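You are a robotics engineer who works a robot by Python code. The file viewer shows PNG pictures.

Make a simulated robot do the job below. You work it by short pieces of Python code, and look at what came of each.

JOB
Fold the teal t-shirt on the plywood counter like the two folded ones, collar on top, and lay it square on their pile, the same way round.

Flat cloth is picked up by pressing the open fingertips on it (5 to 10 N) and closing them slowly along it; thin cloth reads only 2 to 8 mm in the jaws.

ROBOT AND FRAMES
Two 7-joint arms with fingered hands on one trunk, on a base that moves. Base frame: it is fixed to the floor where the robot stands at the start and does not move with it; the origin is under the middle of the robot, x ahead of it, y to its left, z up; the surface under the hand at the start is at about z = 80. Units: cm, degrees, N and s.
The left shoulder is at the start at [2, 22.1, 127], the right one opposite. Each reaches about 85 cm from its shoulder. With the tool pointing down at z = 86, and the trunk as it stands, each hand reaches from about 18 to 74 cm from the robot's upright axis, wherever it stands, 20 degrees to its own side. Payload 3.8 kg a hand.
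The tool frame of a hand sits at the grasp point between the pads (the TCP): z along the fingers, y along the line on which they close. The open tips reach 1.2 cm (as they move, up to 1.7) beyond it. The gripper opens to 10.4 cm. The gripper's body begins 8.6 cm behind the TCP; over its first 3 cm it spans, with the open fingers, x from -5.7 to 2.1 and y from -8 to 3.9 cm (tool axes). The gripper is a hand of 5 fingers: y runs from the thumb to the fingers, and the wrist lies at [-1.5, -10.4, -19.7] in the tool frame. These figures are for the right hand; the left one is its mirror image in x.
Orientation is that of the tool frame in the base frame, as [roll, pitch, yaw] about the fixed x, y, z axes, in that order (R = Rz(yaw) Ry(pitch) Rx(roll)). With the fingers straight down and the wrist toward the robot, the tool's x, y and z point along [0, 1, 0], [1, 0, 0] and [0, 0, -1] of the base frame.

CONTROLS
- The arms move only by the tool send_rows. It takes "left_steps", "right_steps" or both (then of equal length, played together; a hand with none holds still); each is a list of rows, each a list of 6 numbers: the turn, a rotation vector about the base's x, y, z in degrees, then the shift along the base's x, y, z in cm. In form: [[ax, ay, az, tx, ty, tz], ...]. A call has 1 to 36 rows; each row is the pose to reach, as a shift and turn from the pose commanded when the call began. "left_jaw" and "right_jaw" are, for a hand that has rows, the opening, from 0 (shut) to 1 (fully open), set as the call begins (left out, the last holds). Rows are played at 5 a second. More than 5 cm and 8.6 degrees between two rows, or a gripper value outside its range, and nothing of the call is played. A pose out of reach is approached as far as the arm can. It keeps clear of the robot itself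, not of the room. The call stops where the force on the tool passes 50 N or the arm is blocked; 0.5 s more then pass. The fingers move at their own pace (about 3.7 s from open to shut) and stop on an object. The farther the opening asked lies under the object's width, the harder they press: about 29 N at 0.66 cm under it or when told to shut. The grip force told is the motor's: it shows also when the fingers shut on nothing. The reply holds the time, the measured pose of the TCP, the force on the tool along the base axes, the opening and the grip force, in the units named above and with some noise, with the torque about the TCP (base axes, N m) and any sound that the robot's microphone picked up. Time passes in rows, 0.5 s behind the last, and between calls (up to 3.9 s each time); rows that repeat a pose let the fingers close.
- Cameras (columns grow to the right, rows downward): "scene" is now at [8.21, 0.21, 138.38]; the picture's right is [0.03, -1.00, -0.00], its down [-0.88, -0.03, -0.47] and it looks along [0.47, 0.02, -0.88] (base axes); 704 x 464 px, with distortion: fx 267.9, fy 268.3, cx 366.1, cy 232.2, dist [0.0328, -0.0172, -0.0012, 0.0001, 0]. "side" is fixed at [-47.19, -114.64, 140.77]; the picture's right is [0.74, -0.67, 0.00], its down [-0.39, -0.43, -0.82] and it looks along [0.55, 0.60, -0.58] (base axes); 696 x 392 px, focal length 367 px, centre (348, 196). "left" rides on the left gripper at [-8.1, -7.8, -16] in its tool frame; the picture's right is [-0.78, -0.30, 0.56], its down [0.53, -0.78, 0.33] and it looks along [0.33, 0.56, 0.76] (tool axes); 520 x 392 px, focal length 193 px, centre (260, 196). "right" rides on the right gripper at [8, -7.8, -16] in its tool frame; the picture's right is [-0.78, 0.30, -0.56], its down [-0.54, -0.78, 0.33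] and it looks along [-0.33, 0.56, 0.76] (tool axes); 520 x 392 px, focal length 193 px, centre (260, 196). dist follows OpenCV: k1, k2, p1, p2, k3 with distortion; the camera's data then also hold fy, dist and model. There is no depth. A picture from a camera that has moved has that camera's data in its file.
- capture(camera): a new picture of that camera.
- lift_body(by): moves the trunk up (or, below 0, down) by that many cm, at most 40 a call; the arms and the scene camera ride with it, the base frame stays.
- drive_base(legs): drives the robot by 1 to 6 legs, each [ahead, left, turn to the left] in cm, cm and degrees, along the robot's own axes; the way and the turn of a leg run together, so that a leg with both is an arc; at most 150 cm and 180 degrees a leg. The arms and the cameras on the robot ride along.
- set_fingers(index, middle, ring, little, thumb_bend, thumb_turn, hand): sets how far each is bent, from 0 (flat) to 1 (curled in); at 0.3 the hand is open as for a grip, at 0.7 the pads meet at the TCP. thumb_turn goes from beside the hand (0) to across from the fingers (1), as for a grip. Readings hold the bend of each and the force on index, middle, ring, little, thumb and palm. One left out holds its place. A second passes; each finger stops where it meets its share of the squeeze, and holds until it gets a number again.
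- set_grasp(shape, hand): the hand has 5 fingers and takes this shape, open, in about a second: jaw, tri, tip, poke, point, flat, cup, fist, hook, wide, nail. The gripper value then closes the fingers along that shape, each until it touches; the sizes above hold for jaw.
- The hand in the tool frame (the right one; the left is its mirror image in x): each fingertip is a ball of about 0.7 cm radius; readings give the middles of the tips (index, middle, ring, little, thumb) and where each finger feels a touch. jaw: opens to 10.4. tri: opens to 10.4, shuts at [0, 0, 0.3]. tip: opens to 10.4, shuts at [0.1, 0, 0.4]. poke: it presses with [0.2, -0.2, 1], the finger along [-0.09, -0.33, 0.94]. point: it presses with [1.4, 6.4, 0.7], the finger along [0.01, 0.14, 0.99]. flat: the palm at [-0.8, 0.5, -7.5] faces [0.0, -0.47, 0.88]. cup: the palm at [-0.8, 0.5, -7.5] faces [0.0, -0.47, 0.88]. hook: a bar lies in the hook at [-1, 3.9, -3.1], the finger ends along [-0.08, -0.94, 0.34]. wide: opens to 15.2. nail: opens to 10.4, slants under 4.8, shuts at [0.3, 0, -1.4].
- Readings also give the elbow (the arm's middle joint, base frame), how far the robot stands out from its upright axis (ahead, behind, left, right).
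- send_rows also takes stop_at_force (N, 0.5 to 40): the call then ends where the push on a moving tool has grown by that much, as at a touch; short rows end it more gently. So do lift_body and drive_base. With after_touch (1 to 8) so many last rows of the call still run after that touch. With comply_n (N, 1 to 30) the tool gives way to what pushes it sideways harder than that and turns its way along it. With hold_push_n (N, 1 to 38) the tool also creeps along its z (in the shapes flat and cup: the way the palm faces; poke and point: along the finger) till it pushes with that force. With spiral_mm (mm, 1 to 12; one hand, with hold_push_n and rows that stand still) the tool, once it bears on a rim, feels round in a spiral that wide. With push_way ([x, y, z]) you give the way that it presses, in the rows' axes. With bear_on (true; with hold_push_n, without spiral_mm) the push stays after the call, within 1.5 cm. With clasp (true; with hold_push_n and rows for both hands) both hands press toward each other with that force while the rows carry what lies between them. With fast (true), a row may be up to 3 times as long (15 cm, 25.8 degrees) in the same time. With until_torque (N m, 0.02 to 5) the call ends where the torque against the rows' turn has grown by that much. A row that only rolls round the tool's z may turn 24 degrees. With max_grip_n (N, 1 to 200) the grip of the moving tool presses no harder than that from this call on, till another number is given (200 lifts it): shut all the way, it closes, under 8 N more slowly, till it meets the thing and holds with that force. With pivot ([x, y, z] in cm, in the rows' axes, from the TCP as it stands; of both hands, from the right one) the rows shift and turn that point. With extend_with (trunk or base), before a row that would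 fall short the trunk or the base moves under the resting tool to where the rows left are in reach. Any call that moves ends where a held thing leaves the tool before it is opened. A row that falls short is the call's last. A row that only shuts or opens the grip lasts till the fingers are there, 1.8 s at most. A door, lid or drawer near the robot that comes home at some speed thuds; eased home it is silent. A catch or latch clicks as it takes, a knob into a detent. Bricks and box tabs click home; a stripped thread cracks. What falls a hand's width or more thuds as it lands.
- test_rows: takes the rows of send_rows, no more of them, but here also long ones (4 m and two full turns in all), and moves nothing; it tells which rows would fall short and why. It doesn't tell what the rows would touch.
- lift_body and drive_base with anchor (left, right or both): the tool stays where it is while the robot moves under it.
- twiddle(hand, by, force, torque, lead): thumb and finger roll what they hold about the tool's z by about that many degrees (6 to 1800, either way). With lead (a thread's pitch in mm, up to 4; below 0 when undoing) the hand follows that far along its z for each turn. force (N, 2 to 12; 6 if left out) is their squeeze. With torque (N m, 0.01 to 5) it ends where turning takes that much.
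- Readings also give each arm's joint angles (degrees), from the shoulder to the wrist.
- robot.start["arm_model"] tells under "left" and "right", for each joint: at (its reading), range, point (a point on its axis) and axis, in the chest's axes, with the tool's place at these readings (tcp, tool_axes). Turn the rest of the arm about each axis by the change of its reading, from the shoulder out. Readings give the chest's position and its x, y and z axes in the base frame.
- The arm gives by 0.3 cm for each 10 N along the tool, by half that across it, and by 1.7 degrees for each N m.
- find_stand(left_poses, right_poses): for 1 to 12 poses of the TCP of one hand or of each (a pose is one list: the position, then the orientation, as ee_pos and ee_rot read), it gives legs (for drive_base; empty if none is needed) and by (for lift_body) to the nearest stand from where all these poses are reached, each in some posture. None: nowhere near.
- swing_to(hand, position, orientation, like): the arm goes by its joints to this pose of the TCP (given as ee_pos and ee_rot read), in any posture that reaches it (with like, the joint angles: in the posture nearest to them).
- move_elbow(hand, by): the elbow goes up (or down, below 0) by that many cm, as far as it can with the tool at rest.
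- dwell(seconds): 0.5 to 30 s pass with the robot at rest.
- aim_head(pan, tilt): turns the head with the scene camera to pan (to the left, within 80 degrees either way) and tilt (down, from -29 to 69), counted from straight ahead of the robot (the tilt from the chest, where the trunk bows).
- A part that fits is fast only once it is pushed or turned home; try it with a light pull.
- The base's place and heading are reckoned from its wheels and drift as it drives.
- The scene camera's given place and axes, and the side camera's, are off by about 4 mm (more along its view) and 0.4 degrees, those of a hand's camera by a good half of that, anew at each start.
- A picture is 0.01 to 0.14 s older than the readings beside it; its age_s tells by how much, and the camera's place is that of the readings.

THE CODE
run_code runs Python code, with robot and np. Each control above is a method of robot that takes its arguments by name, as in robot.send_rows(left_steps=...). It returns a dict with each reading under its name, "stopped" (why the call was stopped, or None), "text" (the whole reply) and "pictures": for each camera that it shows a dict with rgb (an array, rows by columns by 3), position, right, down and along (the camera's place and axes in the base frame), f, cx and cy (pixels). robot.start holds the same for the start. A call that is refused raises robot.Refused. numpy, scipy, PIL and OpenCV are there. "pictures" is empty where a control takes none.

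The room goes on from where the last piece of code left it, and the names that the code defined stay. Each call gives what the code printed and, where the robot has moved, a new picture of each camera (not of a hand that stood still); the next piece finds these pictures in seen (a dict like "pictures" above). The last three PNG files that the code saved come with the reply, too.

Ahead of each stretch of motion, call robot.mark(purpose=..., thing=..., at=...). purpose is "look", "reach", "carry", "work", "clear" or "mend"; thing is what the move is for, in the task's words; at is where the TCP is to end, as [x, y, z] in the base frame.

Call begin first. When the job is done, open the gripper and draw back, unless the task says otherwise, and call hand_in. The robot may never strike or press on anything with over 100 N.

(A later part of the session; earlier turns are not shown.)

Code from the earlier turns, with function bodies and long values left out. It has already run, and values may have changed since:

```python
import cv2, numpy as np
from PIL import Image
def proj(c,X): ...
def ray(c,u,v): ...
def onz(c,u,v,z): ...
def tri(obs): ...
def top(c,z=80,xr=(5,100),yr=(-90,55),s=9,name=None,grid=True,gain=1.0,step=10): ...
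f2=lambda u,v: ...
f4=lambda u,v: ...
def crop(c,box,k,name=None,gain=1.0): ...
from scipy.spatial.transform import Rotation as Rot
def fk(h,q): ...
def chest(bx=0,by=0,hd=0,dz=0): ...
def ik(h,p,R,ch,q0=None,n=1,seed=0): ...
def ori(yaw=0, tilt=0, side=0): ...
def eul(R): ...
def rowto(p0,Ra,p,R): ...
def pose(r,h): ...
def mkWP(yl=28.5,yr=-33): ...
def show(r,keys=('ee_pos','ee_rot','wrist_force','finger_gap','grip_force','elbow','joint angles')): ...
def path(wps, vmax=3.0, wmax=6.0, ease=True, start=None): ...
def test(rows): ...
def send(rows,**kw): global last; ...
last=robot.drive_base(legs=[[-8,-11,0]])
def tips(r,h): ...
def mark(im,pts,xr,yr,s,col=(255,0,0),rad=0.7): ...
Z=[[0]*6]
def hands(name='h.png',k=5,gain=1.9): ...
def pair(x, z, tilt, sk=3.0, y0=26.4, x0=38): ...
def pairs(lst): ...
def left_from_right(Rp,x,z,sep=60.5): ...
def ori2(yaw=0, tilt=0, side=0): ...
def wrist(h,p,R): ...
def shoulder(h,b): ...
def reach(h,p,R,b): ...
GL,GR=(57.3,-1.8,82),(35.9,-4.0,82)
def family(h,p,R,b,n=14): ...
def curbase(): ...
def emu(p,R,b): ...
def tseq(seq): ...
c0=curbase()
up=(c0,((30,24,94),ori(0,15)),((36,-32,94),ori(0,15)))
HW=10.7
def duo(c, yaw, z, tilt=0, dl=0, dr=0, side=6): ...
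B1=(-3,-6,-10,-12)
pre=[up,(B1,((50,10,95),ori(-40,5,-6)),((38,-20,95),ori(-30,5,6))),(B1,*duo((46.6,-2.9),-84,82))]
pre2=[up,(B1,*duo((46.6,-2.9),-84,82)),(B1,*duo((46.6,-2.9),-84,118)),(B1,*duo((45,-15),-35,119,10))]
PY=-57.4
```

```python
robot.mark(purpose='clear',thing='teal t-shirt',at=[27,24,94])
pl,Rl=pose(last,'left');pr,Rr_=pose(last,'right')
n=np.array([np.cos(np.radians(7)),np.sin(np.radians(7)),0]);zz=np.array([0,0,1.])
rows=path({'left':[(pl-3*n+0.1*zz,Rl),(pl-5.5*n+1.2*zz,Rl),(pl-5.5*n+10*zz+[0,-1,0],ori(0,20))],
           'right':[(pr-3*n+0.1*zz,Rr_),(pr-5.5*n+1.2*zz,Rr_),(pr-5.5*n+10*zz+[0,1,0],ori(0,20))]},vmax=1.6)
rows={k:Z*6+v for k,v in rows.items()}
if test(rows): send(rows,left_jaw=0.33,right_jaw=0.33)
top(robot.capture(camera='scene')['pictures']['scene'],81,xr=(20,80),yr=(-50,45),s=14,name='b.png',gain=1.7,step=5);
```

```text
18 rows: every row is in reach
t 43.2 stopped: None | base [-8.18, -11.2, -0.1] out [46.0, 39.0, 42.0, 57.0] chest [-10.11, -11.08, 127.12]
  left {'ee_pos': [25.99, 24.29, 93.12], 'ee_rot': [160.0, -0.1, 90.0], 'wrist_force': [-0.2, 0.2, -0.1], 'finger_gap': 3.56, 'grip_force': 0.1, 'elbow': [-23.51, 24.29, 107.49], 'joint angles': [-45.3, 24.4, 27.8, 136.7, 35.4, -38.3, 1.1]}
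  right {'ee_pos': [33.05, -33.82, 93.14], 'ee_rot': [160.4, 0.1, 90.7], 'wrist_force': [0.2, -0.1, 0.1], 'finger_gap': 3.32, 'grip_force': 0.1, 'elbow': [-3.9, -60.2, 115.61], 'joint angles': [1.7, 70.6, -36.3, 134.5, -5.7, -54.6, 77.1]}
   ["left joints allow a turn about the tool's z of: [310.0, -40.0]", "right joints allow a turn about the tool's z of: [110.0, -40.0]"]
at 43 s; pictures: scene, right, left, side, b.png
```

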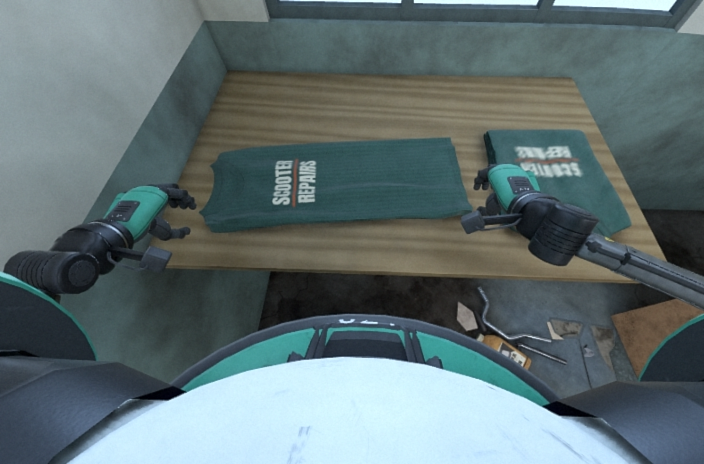

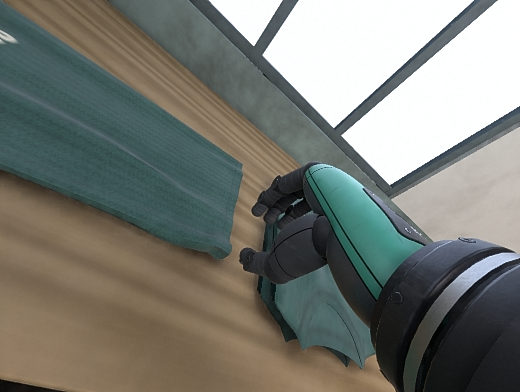

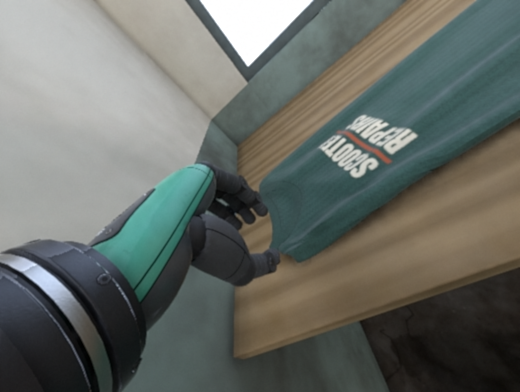

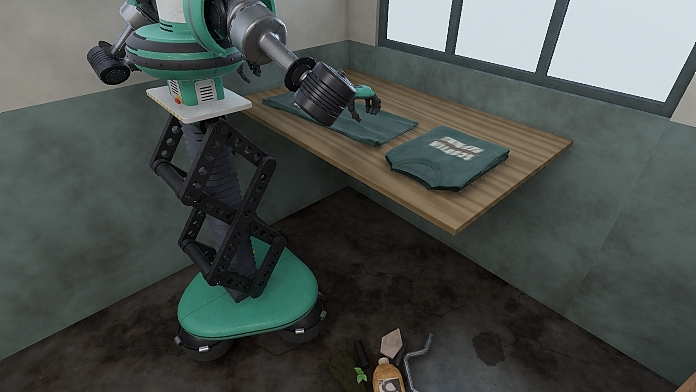

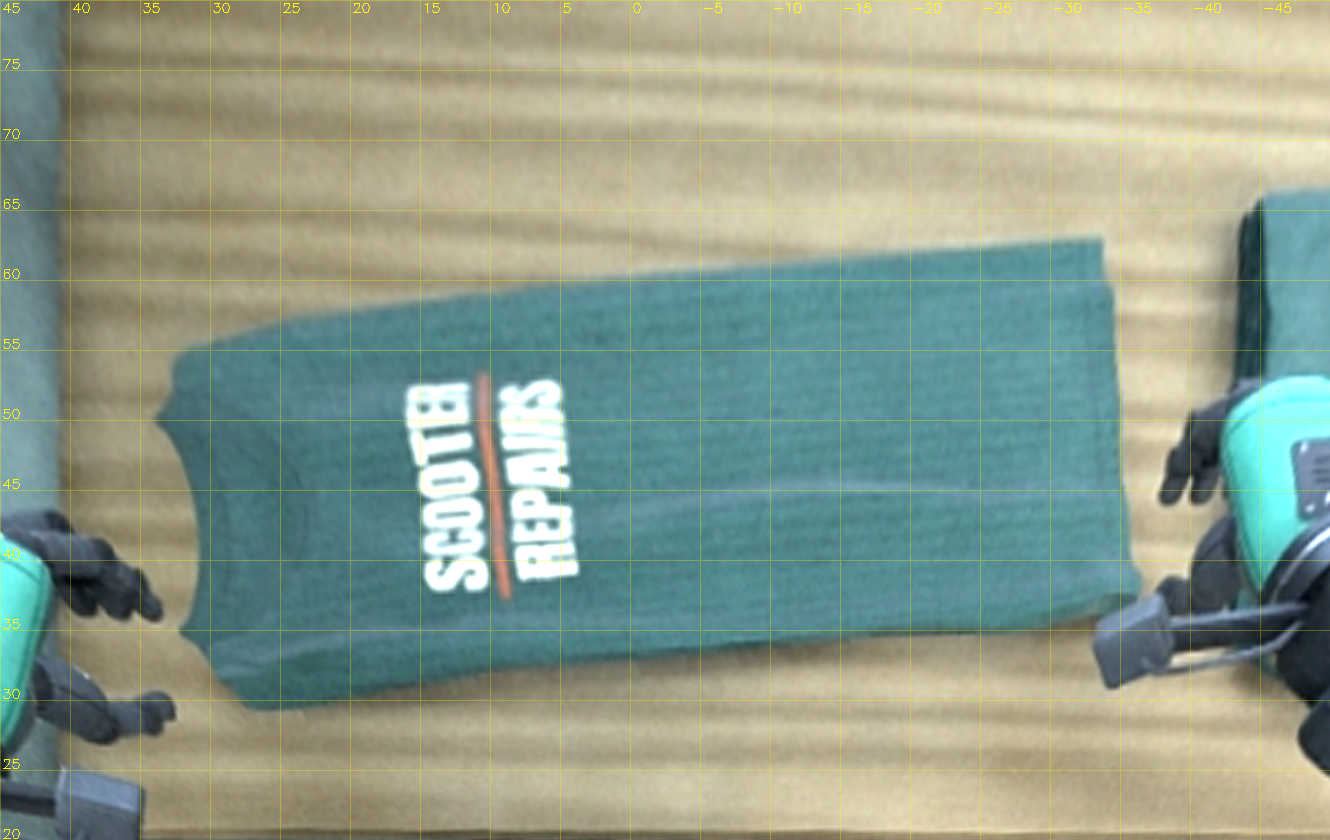

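```python
def leg_to(b):
    c=curbase();d=np.array([b[0]-c[0],b[1]-c[1]]);th=b[2]-c[2]
    a=np.radians(c[2]+th/2);k=np.sinc(np.radians(th)/2/np.pi)
    v=np.array([[np.cos(a),np.sin(a)],[-np.sin(a),np.cos(a)]])@d/k
    return [round(float(v[0]),1),round(float(v[1]),1),round(float(th),1)]
MID=(47.0,-2.9)
L,Rr=duo(MID,-83.7,89.5)
eL,eR=emu(*L,B1),emu(*Rr,B1)
print(eL[0],eR[0],leg_to(B1))
rows=path({'left':[((40,18,99),ori(-25,10,-3)),eL],'right':[((37,-20,99),ori(-25,10,3)),eR]},vmax=3.2,wmax=6.5)
if test(rows):
    robot.mark(purpose='reach',thing='teal t-shirt',at=L[0].round(1).tolist())
    send(rows,left_jaw=0.66,right_jaw=0.66)
    last=robot.drive_base(legs=[leg_to(B1)]);show(last)
    last=robot.lift_body(by=-12);show(last);print(last['chest axes'])
```

```text
[ 50.81762853   3.43549876 101.52      ] [ 30.26734366  -2.53491091 101.52      ] [4.7, 5.6, -9.9]
15 rows: every row is in reach
t 47.8 stopped: None | base [-8.19, -11.2, -0.1] out [67.0, 39.0, 39.0, 36.0] chest [-10.05, -11.09, 127.03]
  left {'ee_pos': [50.82, 3.48, 101.51], 'ee_rot': [179.9, 6.2, 16.3], 'wrist_force': [-0.2, 0.3, 0.0], 'finger_gap': 6.64, 'grip_force': 0.2, 'elbow': [19.31, 20.1, 115.39], 'joint angles': [62.8, 21.6, -35.1, 54.7, 76.5, -88.2, -54.6]}
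  right {'ee_pos': [30.36, -2.51, 101.47], 'ee_rot': [179.8, -5.9, 16.0], 'wrist_force': [-0.2, 0.0, 0.0], 'finger_gap': 7.0, 'grip_force': 0.2, 'elbow': [22.31, -25.81, 126.5], 'joint angles': [92.2, -9.0, -99.8, 83.3, 76.9, -115.1, 166.0]}
   ["left joints allow a turn about the tool's z of: [10.0, -130.0]", "right joints allow a turn about the tool's z of: [0.0, -140.0]"]
t 49.5 stopped: None | base [-3.28, -5.85, -10.2] out [67.0, 36.0, 39.0, 33.0] chest [-4.84, -5.62, 127.03]
  left {'ee_pos': [57.64, -1.78, 101.49], 'ee_rot': [179.8, 6.2, 6.4], 'wrist_force': [-0.4, 0.2, 0.3], 'finger_gap': 6.64, 'grip_force': 0.2, 'elbow': [29.5, 20.12, 115.4], 'joint angles': [62.7, 21.7, -35.1, 54.8, 76.5, -88.1, -54.5]}
  right {'ee_pos': [36.43, -4.18, 101.47], 'ee_rot': [179.8, -5.8, 5.9], 'wrist_force': [-0.2, 0.6, 0.6], 'finger_gap': 7.0, 'grip_force': 0.0, 'elbow': [24.4, -25.71, 126.41], 'joint angles': [92.1, -9.0, -99.8, 83.2, 76.8, -115.2, 166.1]}
t 51.5 stopped: None | base [-3.3, -5.87, -10.2] out [66.0, 36.0, 38.0, 33.0] chest [-1.87, -6.17, 114.85]
  left {'ee_pos': [57.58, -1.77, 89.69], 'ee_rot': [179.7, 5.9, 6.5], 'wrist_force': [-0.1, 0.0, 0.2], 'finger_gap': 6.64, 'grip_force': 0.0, 'elbow': [30.48, 20.01, 99.01], 'joint angles': [59.5, 20.8, -23.0, 68.8, 68.0, -94.9, -49.9]}
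  right {'ee_pos': [36.34, -4.24, 89.68], 'ee_rot': [179.8, -5.9, 6.0], 'wrist_force': [-0.1, 0.0, 0.1], 'finger_gap': 7.0, 'grip_force': 0.1, 'elbow': [27.4, -26.2, 115.1], 'joint angles': [101.0, -9.0, -100.4, 89.1, 82.0, -115.4, 172.0]}
[[0.9742, -0.1731, -0.1448], [0.1749, 0.9846, 0.0001], [0.1426, -0.0254, 0.9895]]
at 52 s; pictures: scene, right, left, side
```

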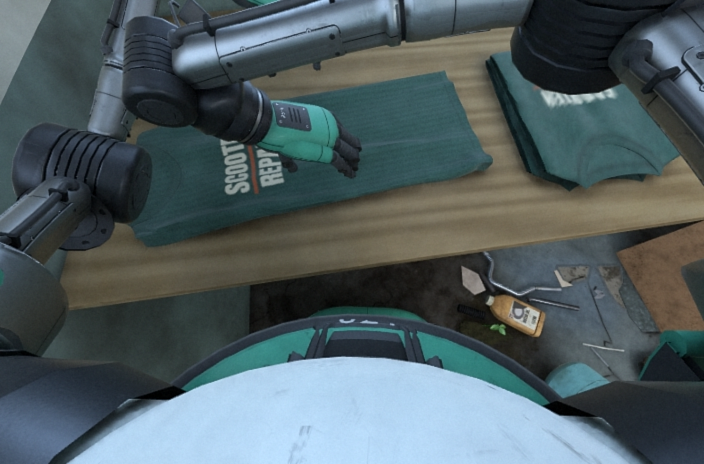

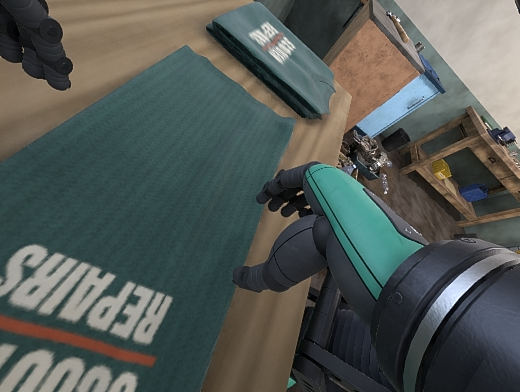

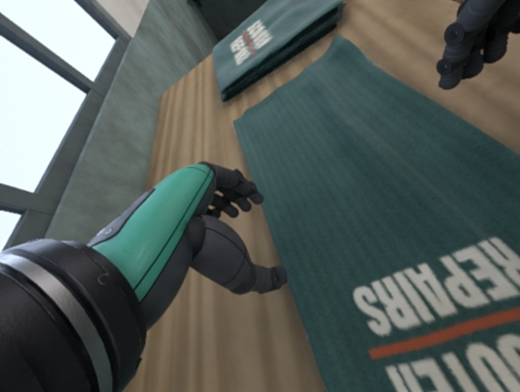

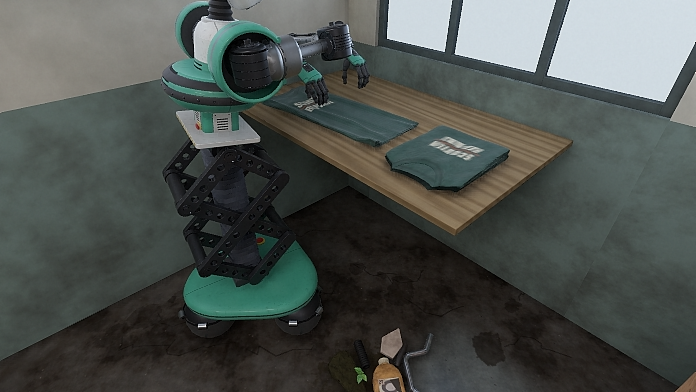

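```python
xr=(25,70);yr=(-42,22)
T=np.vstack([tips(last,'left'),tips(last,'right')])
a=mark(top(seen['left'],81,xr,yr,11,gain=1.8,step=5),T,xr,yr,11)
b=mark(top(seen['right'],81,xr,yr,11,gain=1.6,step=5),T,xr,yr,11)
Image.fromarray(np.hstack([a,b])).save('a.png')
top(seen['scene'],81,xr=(15,80),yr=(-80,45),s=11,name='b.png',gain=1.7,step=5)
L,Rr=duo(MID,-83.7,82.5)
for dr in (0,4,8):
    L,Rr=duo(MID,-83.7,81.5,dr=dr)
    test(path({'left':[L],'right':[Rr]},vmax=2.5))
```

```text
6 rows: every row is in reach
6 rows: every row is in reach
6 rows: every row is in reach
at 52 s; pictures: scene, side, a.png, b.png
```

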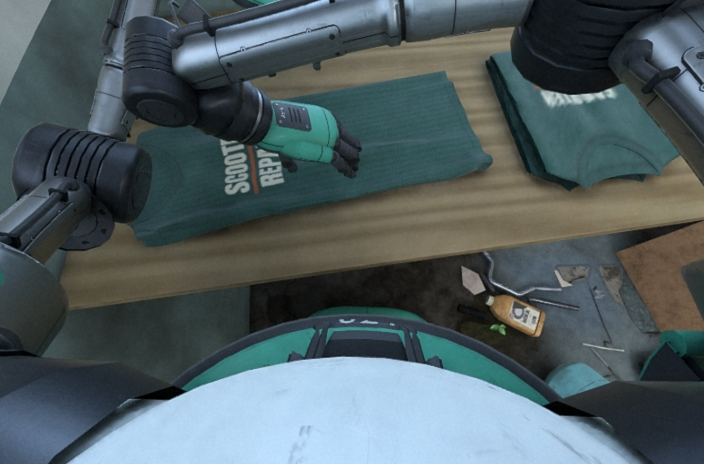

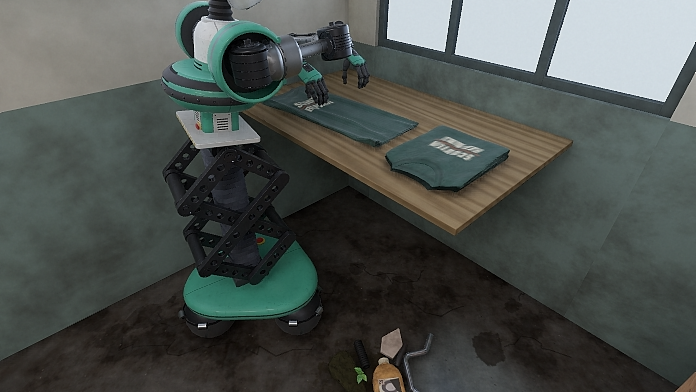

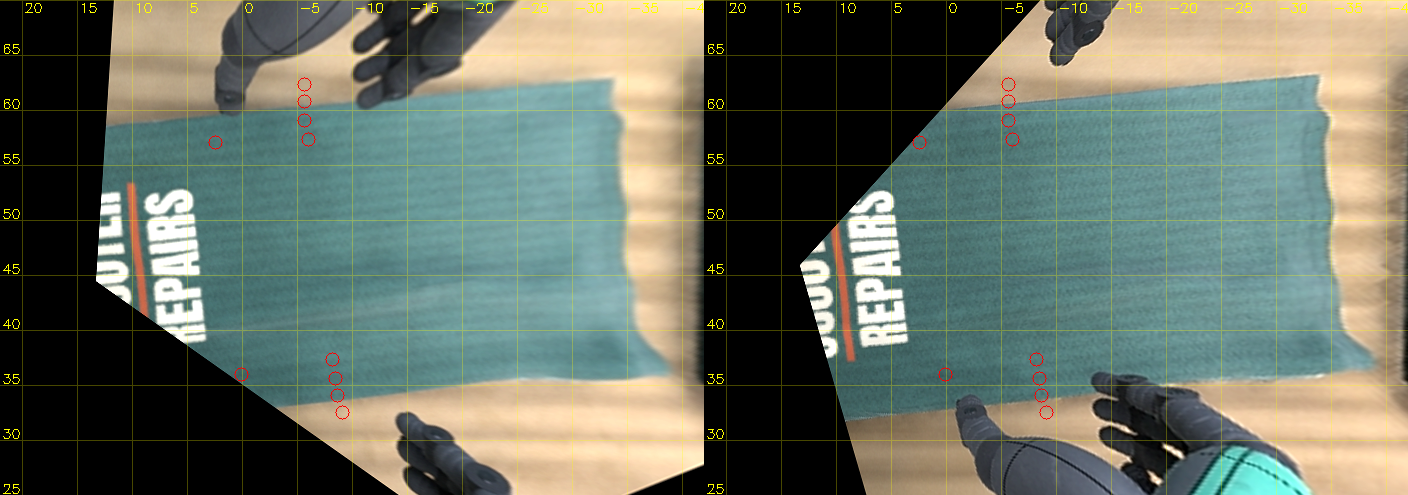

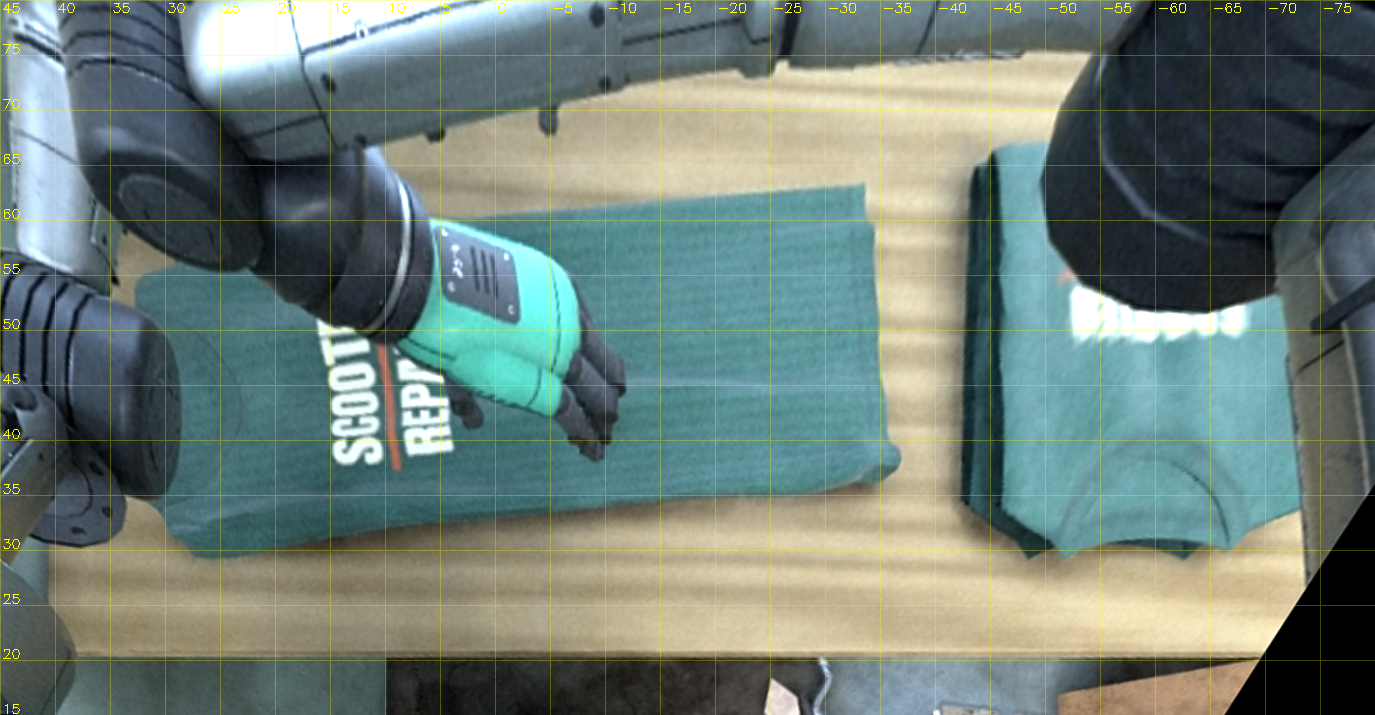

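```python
HW=10.55;MID=(46.85,-2.85)
c0=curbase()
ok=tseq([(c0,*duo(MID,-83.7,82,dr=3)),(c0,*duo(MID,-83.7,100,dr=3)),(c0,*duo((48,-2.85),-83.7,116,dr=6)),(c0,*duo((47,-14),-40,120,10))])
L,Rr=duo(MID,-83.7,83.0,dr=3)
rows=path({'left':[L],'right':[Rr]},vmax=2.5)
if ok and test(rows):
    robot.mark(purpose='reach',thing='teal t-shirt',at=[57.3,-1.7,81.9])
    send(rows)
    send({'left_steps':Z*6,'right_steps':Z*6},hold_push_n=8)
```

```text
4 rows: every row is in reach
5 rows: every row is in reach
t 53.3 stopped: None | base [-3.31, -5.87, -10.2] out [66.0, 36.0, 38.0, 33.0] chest [-1.85, -6.15, 114.92]
  left {'ee_pos': [57.33, -1.68, 82.89], 'ee_rot': [-179.7, 6.4, 6.4], 'wrist_force': [-0.1, 0.1, 0.0], 'finger_gap': 6.64, 'grip_force': 0.1, 'elbow': [29.21, 19.8, 97.11], 'joint angles': [54.8, 20.1, -24.2, 64.8, 66.5, -89.2, -55.3]}
  right {'ee_pos': [36.41, -3.91, 82.83], 'ee_rot': [-179.7, -5.8, 9.2], 'wrist_force': [0.1, -0.1, 0.2], 'finger_gap': 7.0, 'grip_force': 0.1, 'elbow': [26.8, -26.29, 108.62], 'joint angles': [87.7, -8.7, -101.2, 86.7, 67.0, -115.0, 168.3]}
   ["left joints allow a turn about the tool's z of: [30.0, -120.0]", "right joints allow a turn about the tool's z of: [0.0, -360.0]"]
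t 54.8 stopped: None | base [-3.31, -5.87, -10.2] out [66.0, 36.0, 38.0, 33.0] chest [-1.91, -6.14, 114.93]
  left {'ee_pos': [57.17, -1.74, 81.4], 'ee_rot': [-179.9, 6.4, 6.4], 'wrist_force': [-0.3, 0.6, 4.0], 'finger_gap': 6.72, 'grip_force': 0.1, 'elbow': [28.8, 19.71, 96.7], 'joint angles': [53.6, 19.8, -24.4, 63.9, 66.2, -87.7, -56.6]}
  right {'ee_pos': [36.56, -3.88, 81.69], 'ee_rot': [-180.0, -5.8, 9.2], 'wrist_force': [-0.8, -0.5, 4.7], 'finger_gap': 7.04, 'grip_force': 0.1, 'elbow': [26.69, -26.02, 108.0], 'joint angles': [86.6, -9.4, -102.2, 85.0, 66.0, -114.0, 167.8]}
   ["left joints allow a turn about the tool's z of: [30.0, -110.0]", "right joints allow a turn about the tool's z of: [0.0, -360.0]"]
at 55 s; pictures: scene, right, left, side
```

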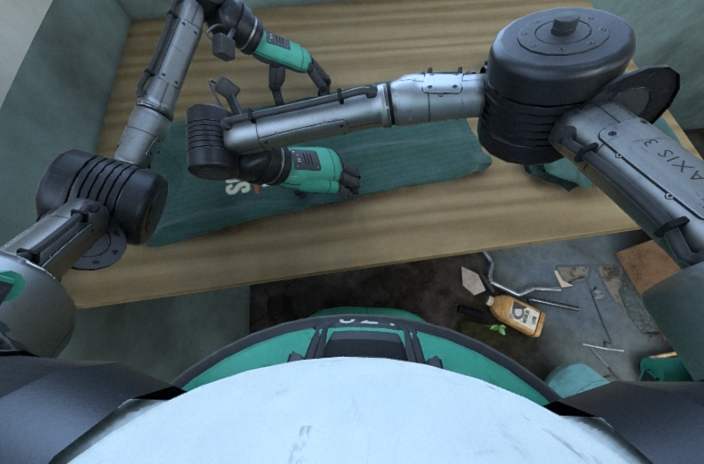

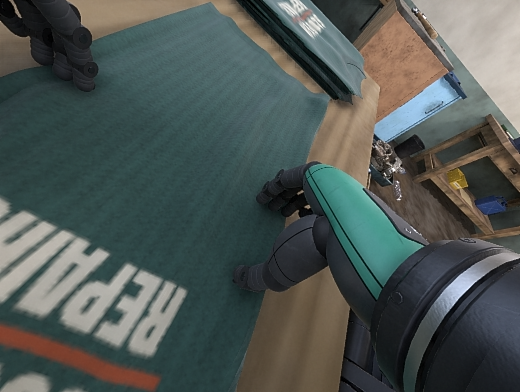

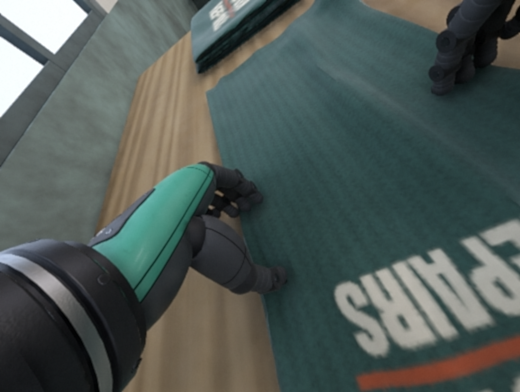

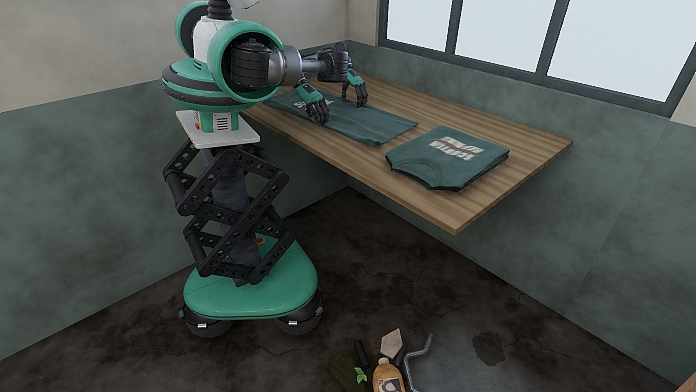

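```python
robot.mark(purpose='work',thing='teal t-shirt',at=[57.2,-1.7,81.3])
send({'left_steps':Z*4,'right_steps':Z*4},hold_push_n=8.5)
if min(last['left_wrist_force'][2],last['right_wrist_force'][2])>5.5:
    send({'left_steps':Z*13,'right_steps':Z*13},hold_push_n=8.5,left_jaw=0,right_jaw=0)
    print(last['left_fingertips'],last['right_fingertips'])
```

```text
t 56.1 stopped: None | base [-3.31, -5.87, -10.2] out [66.0, 36.0, 38.0, 33.0] chest [-1.99, -6.16, 114.93]
  left {'ee_pos': [57.12, -1.83, 81.34], 'ee_rot': [-179.9, 6.2, 6.4], 'wrist_force': [-0.5, -0.3, 7.6], 'finger_gap': 4.92, 'grip_force': 1.8, 'elbow': [28.8, 19.71, 96.7], 'joint angles': [53.6, 19.7, -24.5, 63.8, 66.1, -87.5, -56.7]}
  right {'ee_pos': [36.55, -3.91, 81.67], 'ee_rot': [179.8, -5.8, 9.2], 'wrist_force': [-0.5, 0.3, 7.8], 'finger_gap': 6.96, 'grip_force': 0.1, 'elbow': [26.7, -25.9, 108.0], 'joint angles': [86.6, -9.5, -102.3, 84.8, 65.9, -114.1, 167.6]}
   ["left joints allow a turn about the tool's z of: [30.0, -110.0]", "right joints allow a turn about the tool's z of: [0.0, -360.0]"]
t 61.9 stopped: None | base [-3.31, -5.87, -10.2] out [66.0, 36.0, 38.0, 33.0] chest [-2.0, -6.15, 114.94]
  left {'ee_pos': [57.13, -1.83, 81.41], 'ee_rot': [179.9, 6.3, 6.4], 'wrist_force': [0.3, -0.8, 8.6], 'finger_gap': 0.2, 'grip_force': 28.6, 'elbow': [28.8, 19.71, 96.7], 'joint angles': [53.6, 19.7, -24.3, 63.7, 66.3, -87.5, -56.8]}
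  right {'ee_pos': [36.56, -3.84, 81.68], 'ee_rot': [180.0, -6.0, 9.2], 'wrist_force': [-0.5, 1.4, 9.2], 'finger_gap': 0.0, 'grip_force': 29.2, 'elbow': [26.7, -26.01, 107.89], 'joint angles': [86.4, -9.4, -102.2, 84.9, 65.6, -114.0, 167.7]}
   ["left joints allow a turn about the tool's z of: [30.0, -110.0]", "right joints allow a turn about the tool's z of: [0.0, -360.0]"]
[[-0.78, 1.25, 0.51], [1.26, 0.58, 0.27], [2.79, 0.18, -0.04], [4.25, 0.35, -1.23], [-0.31, -0.16, -0.02]] [[0.73, 0.28, 0.4], [-0.98, 0.5, 0.28], [-2.81, 0.24, 0.07], [-4.18, 0.21, -1.2], [0.0, -1.36, 0.39]]
at 62 s; pictures: scene, right, left, side
```

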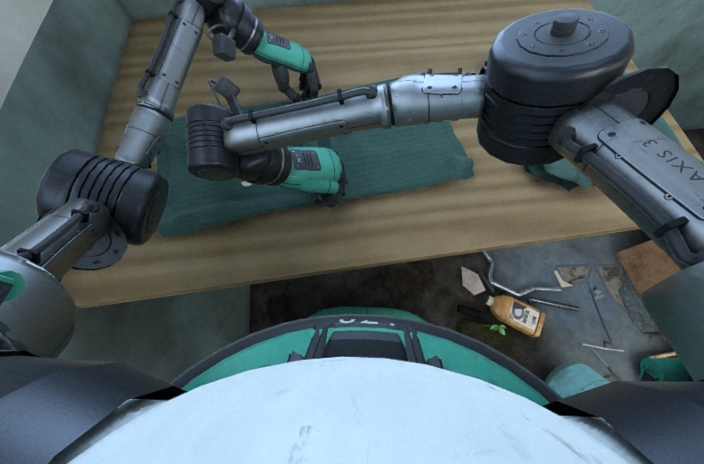

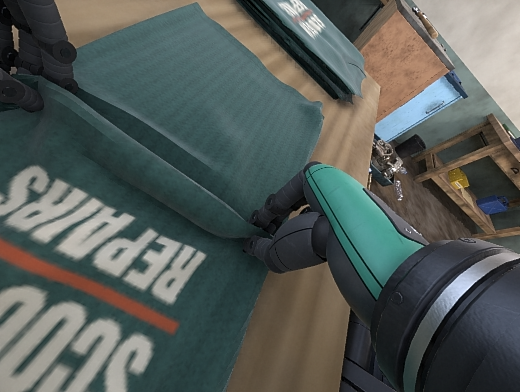

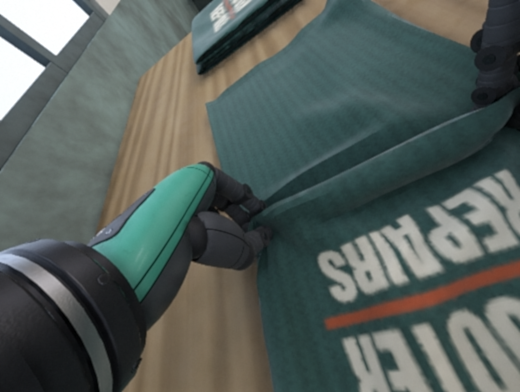

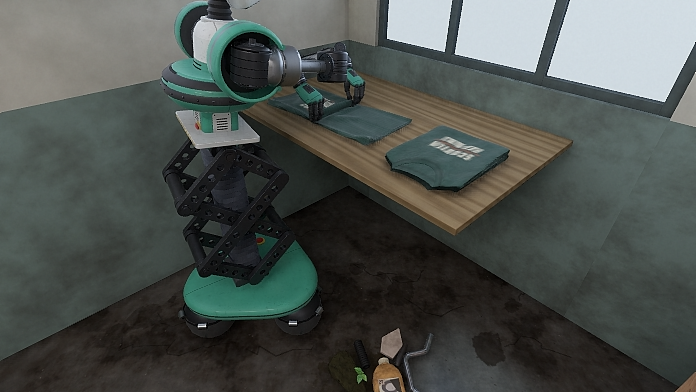

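```python
HW=10.45
robot.mark(purpose='work',thing='teal t-shirt',at=[57.5,-1.8,99])
w=[duo(MID,-84.2,85,dr=3.5),duo((47.2,-2.85),-84.2,99,dr=4)]
rows=path({'left':[x[0] for x in w],'right':[x[1] for x in w]},vmax=1.9)
if test(rows): send(rows)
```

```text
12 rows: every row is in reach
t 64.8 stopped: None | base [-3.32, -5.87, -10.2] out [66.0, 36.0, 38.0, 33.0] chest [-1.84, -6.12, 114.86]
  left {'ee_pos': [57.53, -1.64, 98.59], 'ee_rot': [-179.6, 6.1, 5.7], 'wrist_force': [-0.5, 0.1, -0.5], 'finger_gap': 0.16, 'grip_force': 28.9, 'elbow': [32.7, 19.31, 103.1], 'joint angles': [69.1, 20.0, -22.2, 68.3, 69.8, -103.3, -44.5]}
  right {'ee_pos': [36.8, -3.93, 98.62], 'ee_rot': [179.9, -5.9, 9.7], 'wrist_force': [-0.1, -0.2, -0.1], 'finger_gap': 0.0, 'grip_force': 29.2, 'elbow': [26.3, -26.4, 122.5], 'joint angles': [115.8, -8.3, -97.1, 90.0, 93.0, -115.5, 165.8]}
   ["left joints allow a turn about the tool's z of: [40.0, -160.0]", "right joints allow a turn about the tool's z of: [10.0, -320.0]"]
at 65 s; pictures: scene, right, left, side
```

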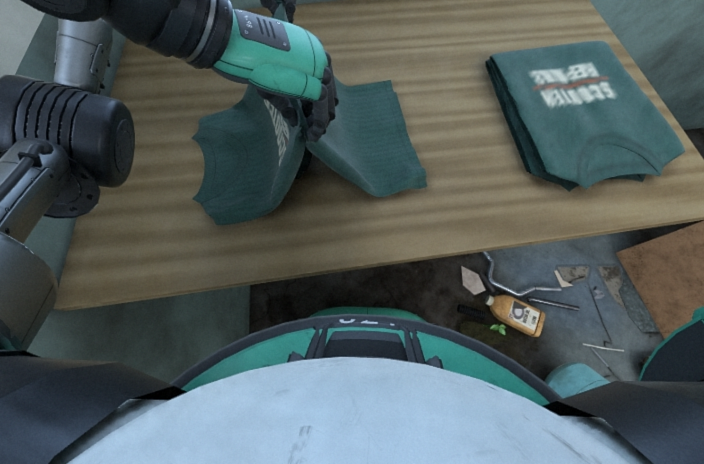

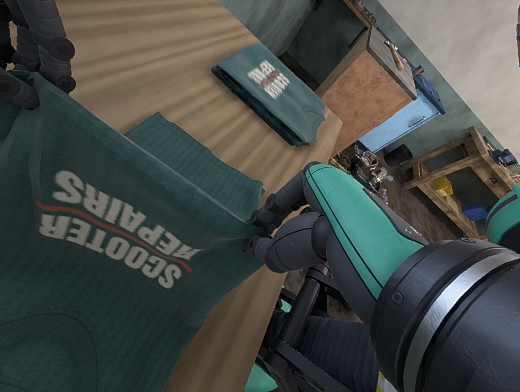

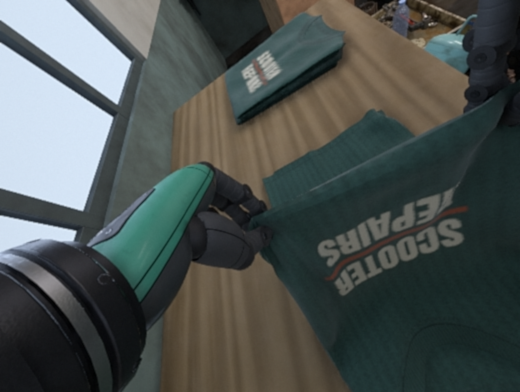

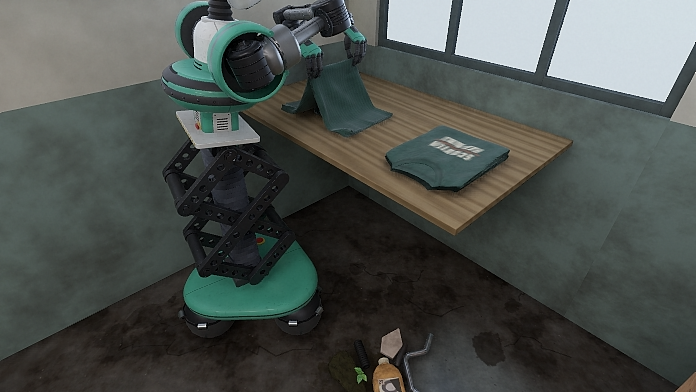

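```python
crop(seen['side'],(260,30,440,150),7,'c.png',gain=1.9)
xr=(24,70);yr=(-77,-37)
a=top(seen['scene'],83.2,xr,yr,17,gain=1.5,step=5);b=top(seen['scene'],81.8,xr,yr,17,gain=1.5,step=5)
Image.fromarray(np.hstack([a,b])).save('a.png')
c0=curbase();print(c0)
pre2=[(c0,*duo((48,-2.85),-84,116,dr=6)),(c0,*duo((47,-14),-40,120,10))]
for A in [(-4,-17,-30),(-2,-17,-30),(0,-17,-28),(0,-18,-32),(-4,-15,-35)]:
    A=A+(c0[3],)
    for tl,dy in ((15,-8),):
        print(A,tl,end=' ')
        tseq(pre2+[(A,*duo((25,PY),0,117,tl,dy,dy)),(A,*duo((35,PY),0,110,tl,dy,dy)),(A,*duo((46,PY),0,100,tl,dy,dy)),(A,*duo((54,PY),0,92,15,dy,dy)),(A,*duo((62,PY),0,86,15,dy,dy))])
```

```text
(-3.32, -5.87, -10.2, -12.239999999999995)
(-4, -17, -30, -12.239999999999995) 15 7 rows: right hand would fall short: row 7 (row 7: the arm is stretched; short by 4.2 cm and 0.0 degrees; the last pose is in reach with the trunk moved by -20.0 cm; with extend_with the robot looks for a place from which the rows are in reach)
(-2, -17, -30, -12.239999999999995) 15 7 rows: right hand would fall short: row 7 (row 7: the arm is stretched; short by 2.0 cm and 0.0 degrees; the last pose is in reach with the trunk moved by -15.0 cm; with extend_with the robot looks for a place from which the rows are in reach)
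(0, -17, -28, -12.239999999999995) 15 7 rows: every row is in reach
(0, -18, -32, -12.239999999999995) 15 7 rows: every row is in reach
(-4, -15, -35, -12.239999999999995) 15 7 rows: right hand would fall short: row 7 (row 7: the arm is stretched; short by 8.1 cm and 0.0 degrees; the last pose is in reach with the trunk moved by -15.0 cm; with extend_with the robot looks for a place from which the rows are in reach)
at 69 s; pictures: scene, side, c.png, a.png
```

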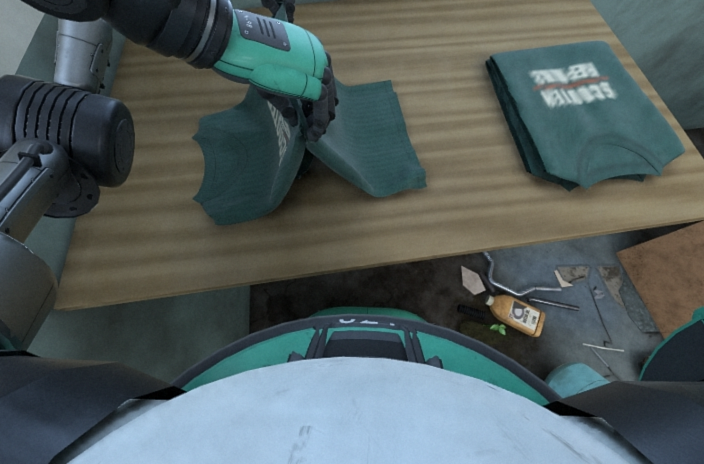

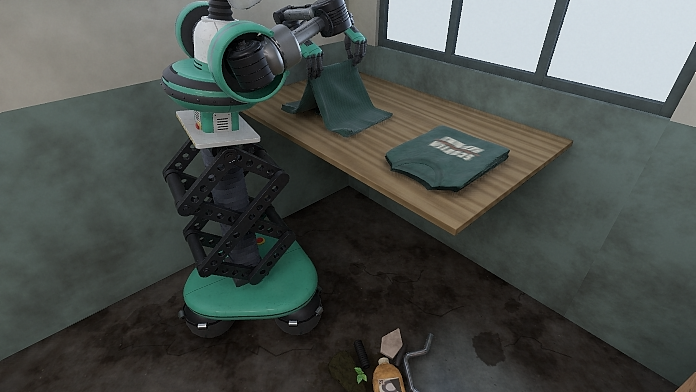

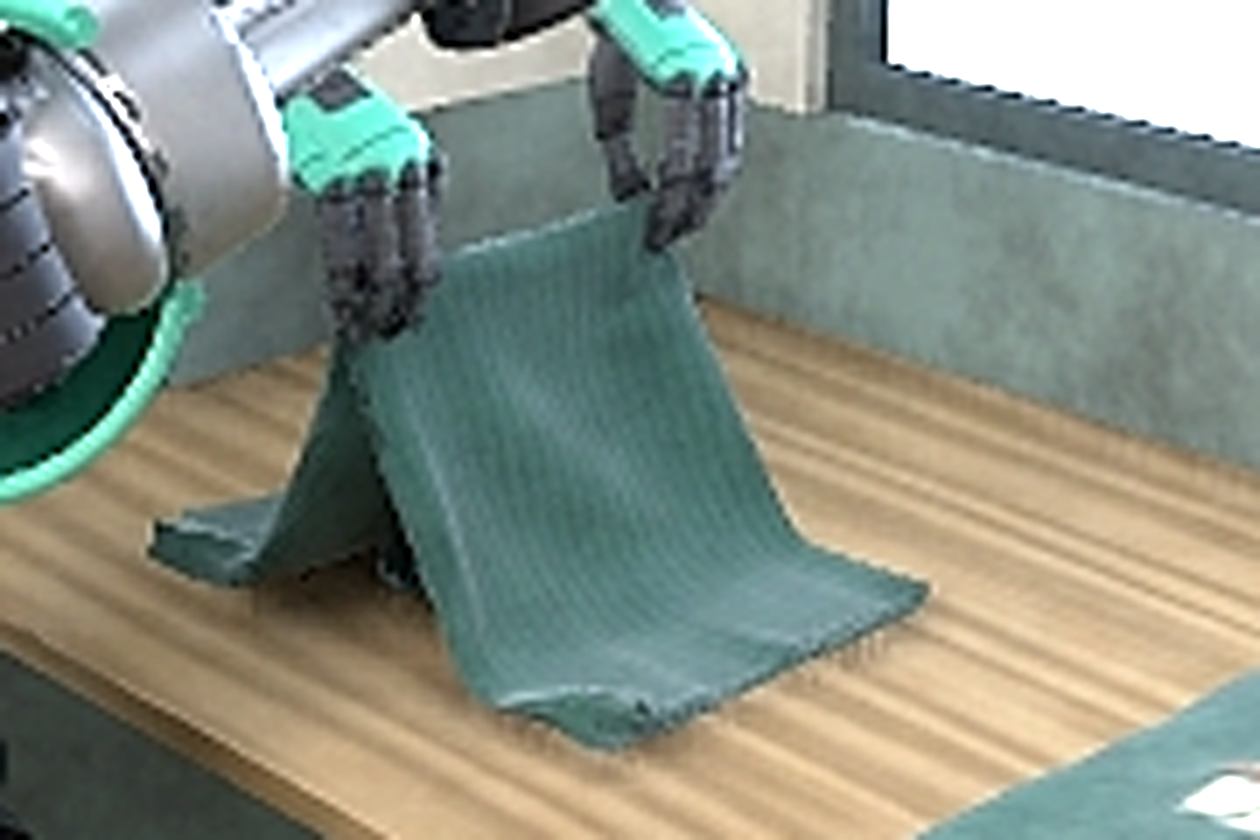

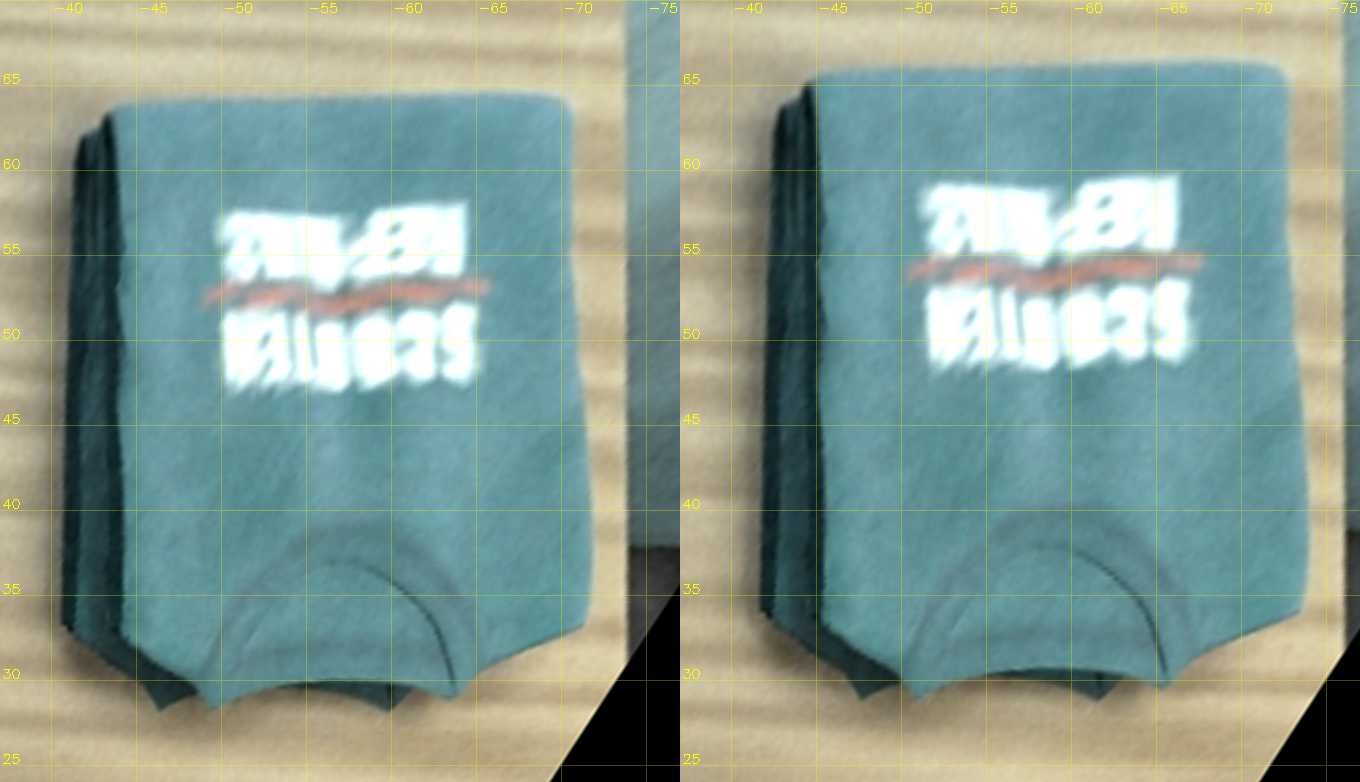

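```python
sd=seen['side'];crop(sd,(150,90,330,340),4,'c.png',gain=2.0)
c0=curbase();Rz=Rot.from_euler('z',c0[2],degrees=True).as_matrix();o0=np.array([c0[0],c0[1],0])
for (u,v) in [(285,183),(236,152),(207,200),(291,239),(259,141)]:
    o,d=ray(sd,u,v);o=Rz.T@(o-o0);d=Rz.T@d
    print([(o+d*(y-o[1])/d[1]).round(1) for y in (-9,-11,-13)])
top(seen['scene'],0.5,xr=(-10,50),yr=(-90,-10),s=10,name='b.png',gain=2.2)
A=(0.5,-17.5,-29,c0[3])
for ang in (60,-60,180):
    a=np.radians(ang+A[2]);print('ball',A[0]+22.5*np.cos(a),A[1]+22.5*np.sin(a))
```

```text
[array([15.7, -9. , 68.6]), array([ 14.9, -11. ,  69.9]), array([ 14.2, -13. ,  71.3])]
[array([ 0.7, -9. , 85.4]), array([  0.2, -11. ,  86.5]), array([ -0.2, -13. ,  87.5])]
[array([-11.4,  -9. ,  71.4]), array([-11.6, -11. ,  72.7]), array([-11.9, -13. ,  74. ])]
[array([15.4, -9. , 41.8]), array([ 14.7, -11. ,  43.7]), array([ 13.9, -13. ,  45.6])]
[array([ 8.6, -9. , 87.2]), array([  8. , -11. ,  88.2]), array([  7.3, -13. ,  89.2])]
ball 19.786264265797527 -5.911643314523781
ball 0.8926791448388809 -39.9965731410188
ball -19.178943410636403 -6.591783544457414
at 69 s; pictures: c.png, b.png
```

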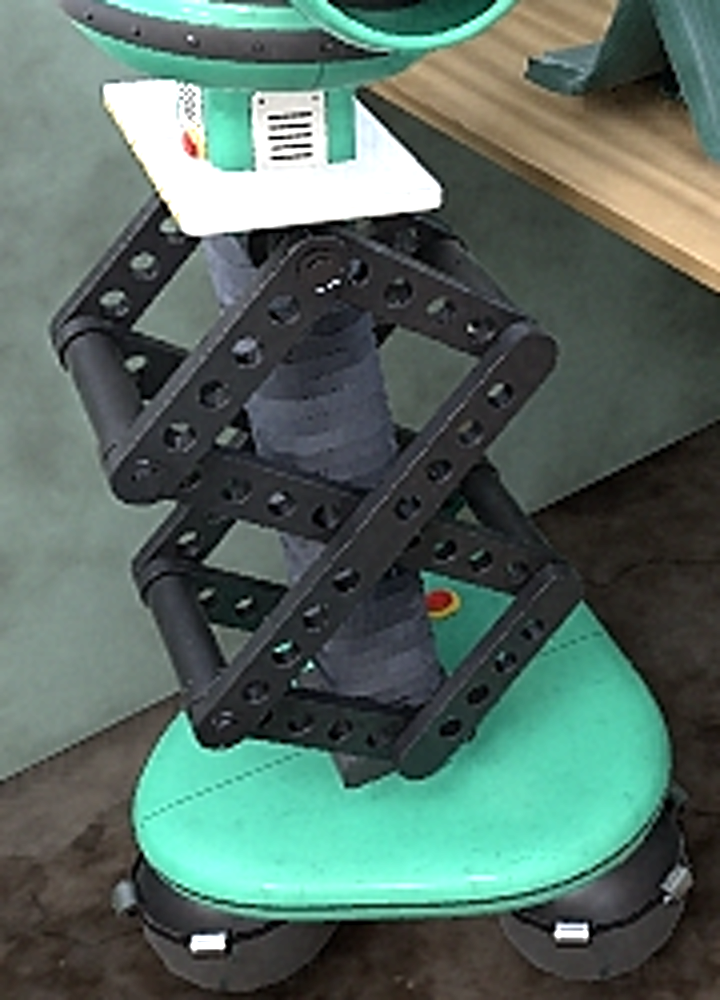

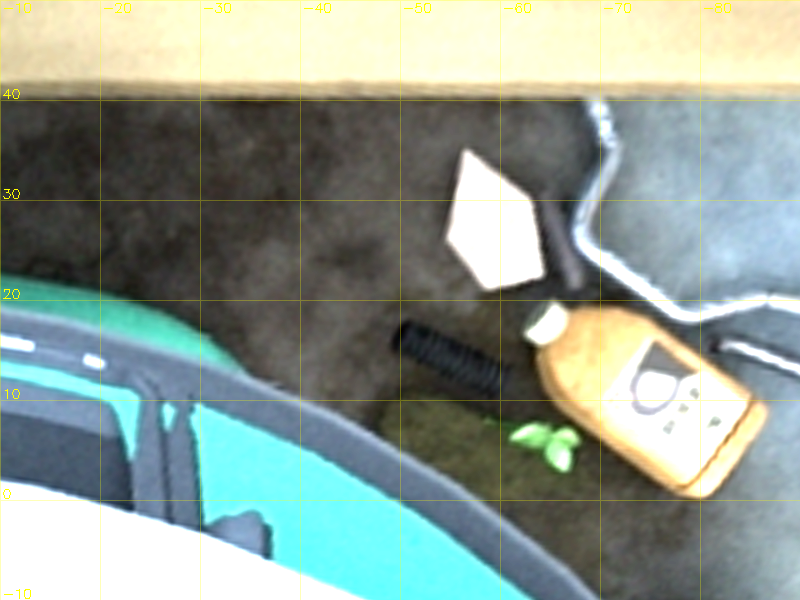

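```python
PY=-57.7
sL,sR=duo((26,PY),1,120,15,-6,-6)
eL,eR=emu(*sL,A),emu(*sR,A)
ec=(eL[0]+eR[0])/2;print(ec,leg_to(A))
dyaw=c0[2]-A[2]
w=[duo((48,-2.85),-84,114,dr=6),duo((48,-6),-68,118.5,3,dr=4),duo((46,-17),-30,120,10),duo((40,-29),0,120,14,-4,-4),(eL,eR)]
rows=path({'left':[x[0] for x in w],'right':[x[1] for x in w]},vmax=2.7,wmax=5.5)
st={h:pose(last,h) for h in ('left','right')}
sepn=[np.linalg.norm(st['left'][0]+np.array(a[3:])-st['right'][0]-np.array(b[3:])) for a,b in zip(rows['left_steps'],rows['right_steps'])]
print(np.round(sepn,1))
# keep the two pinches exactly 20.9 cm apart on the way
for a,b in zip(rows['left_steps'],rows['right_steps']):
    pa=st['left'][0]+a[3:];pb=st['right'][0]+b[3:];m=(pa+pb)/2;d=(pa-pb)/np.linalg.norm(pa-pb)
    a[3:]=(m+HW*d-st['left'][0]).round(3).tolist();b[3:]=(m-HW*d-st['right'][0]).round(3).tolist()
if test(rows):
    robot.mark(purpose='carry',thing='teal t-shirt',at=sL[0].round(1).tolist())
    send(rows)
```

```text
[ 33.77463708 -35.70752503 120.        ] [7.5, -9.7, -18.8]
[21.  21.1 21.2 21.2 21.2 21.  20.8 20.7 20.8 20.9 20.9 20.8 20.7 20.6
 20.5 20.7 21.  21.2 21.2 21.1 21.  20.9 20.9 20.9 21.  21.  20.9 20.9]
28 rows: every row is in reach
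t 79.5 stopped: None | base [-3.31, -5.87, -10.2] out [51.0, 36.0, 34.0, 57.0] chest [-1.83, -6.17, 114.9]
  left {'ee_pos': [30.34, -25.9, 119.96], 'ee_rot': [164.7, 5.5, 102.1], 'wrist_force': [0.2, 0.1, -0.8], 'finger_gap': 0.0, 'grip_force': 28.9, 'elbow': [24.2, 5.41, 135.2], 'joint angles': [144.4, -6.3, -84.2, 92.4, 87.5, -110.5, 116.9]}
  right {'ee_pos': [37.36, -45.62, 120.01], 'ee_rot': [165.1, -5.7, 105.4], 'wrist_force': [0.1, 0.1, -0.4], 'finger_gap': 0.0, 'grip_force': 28.6, 'elbow': [-3.09, -57.83, 117.59], 'joint angles': [142.6, 85.9, -97.7, 108.3, 108.7, -71.2, 4.6]}
   ["left joints allow a turn about the tool's z of: [210.0, -30.0]", "right joints allow a turn about the tool's z of: [160.0, -100.0]"]
at 80 s; pictures: scene, right, left, side
```

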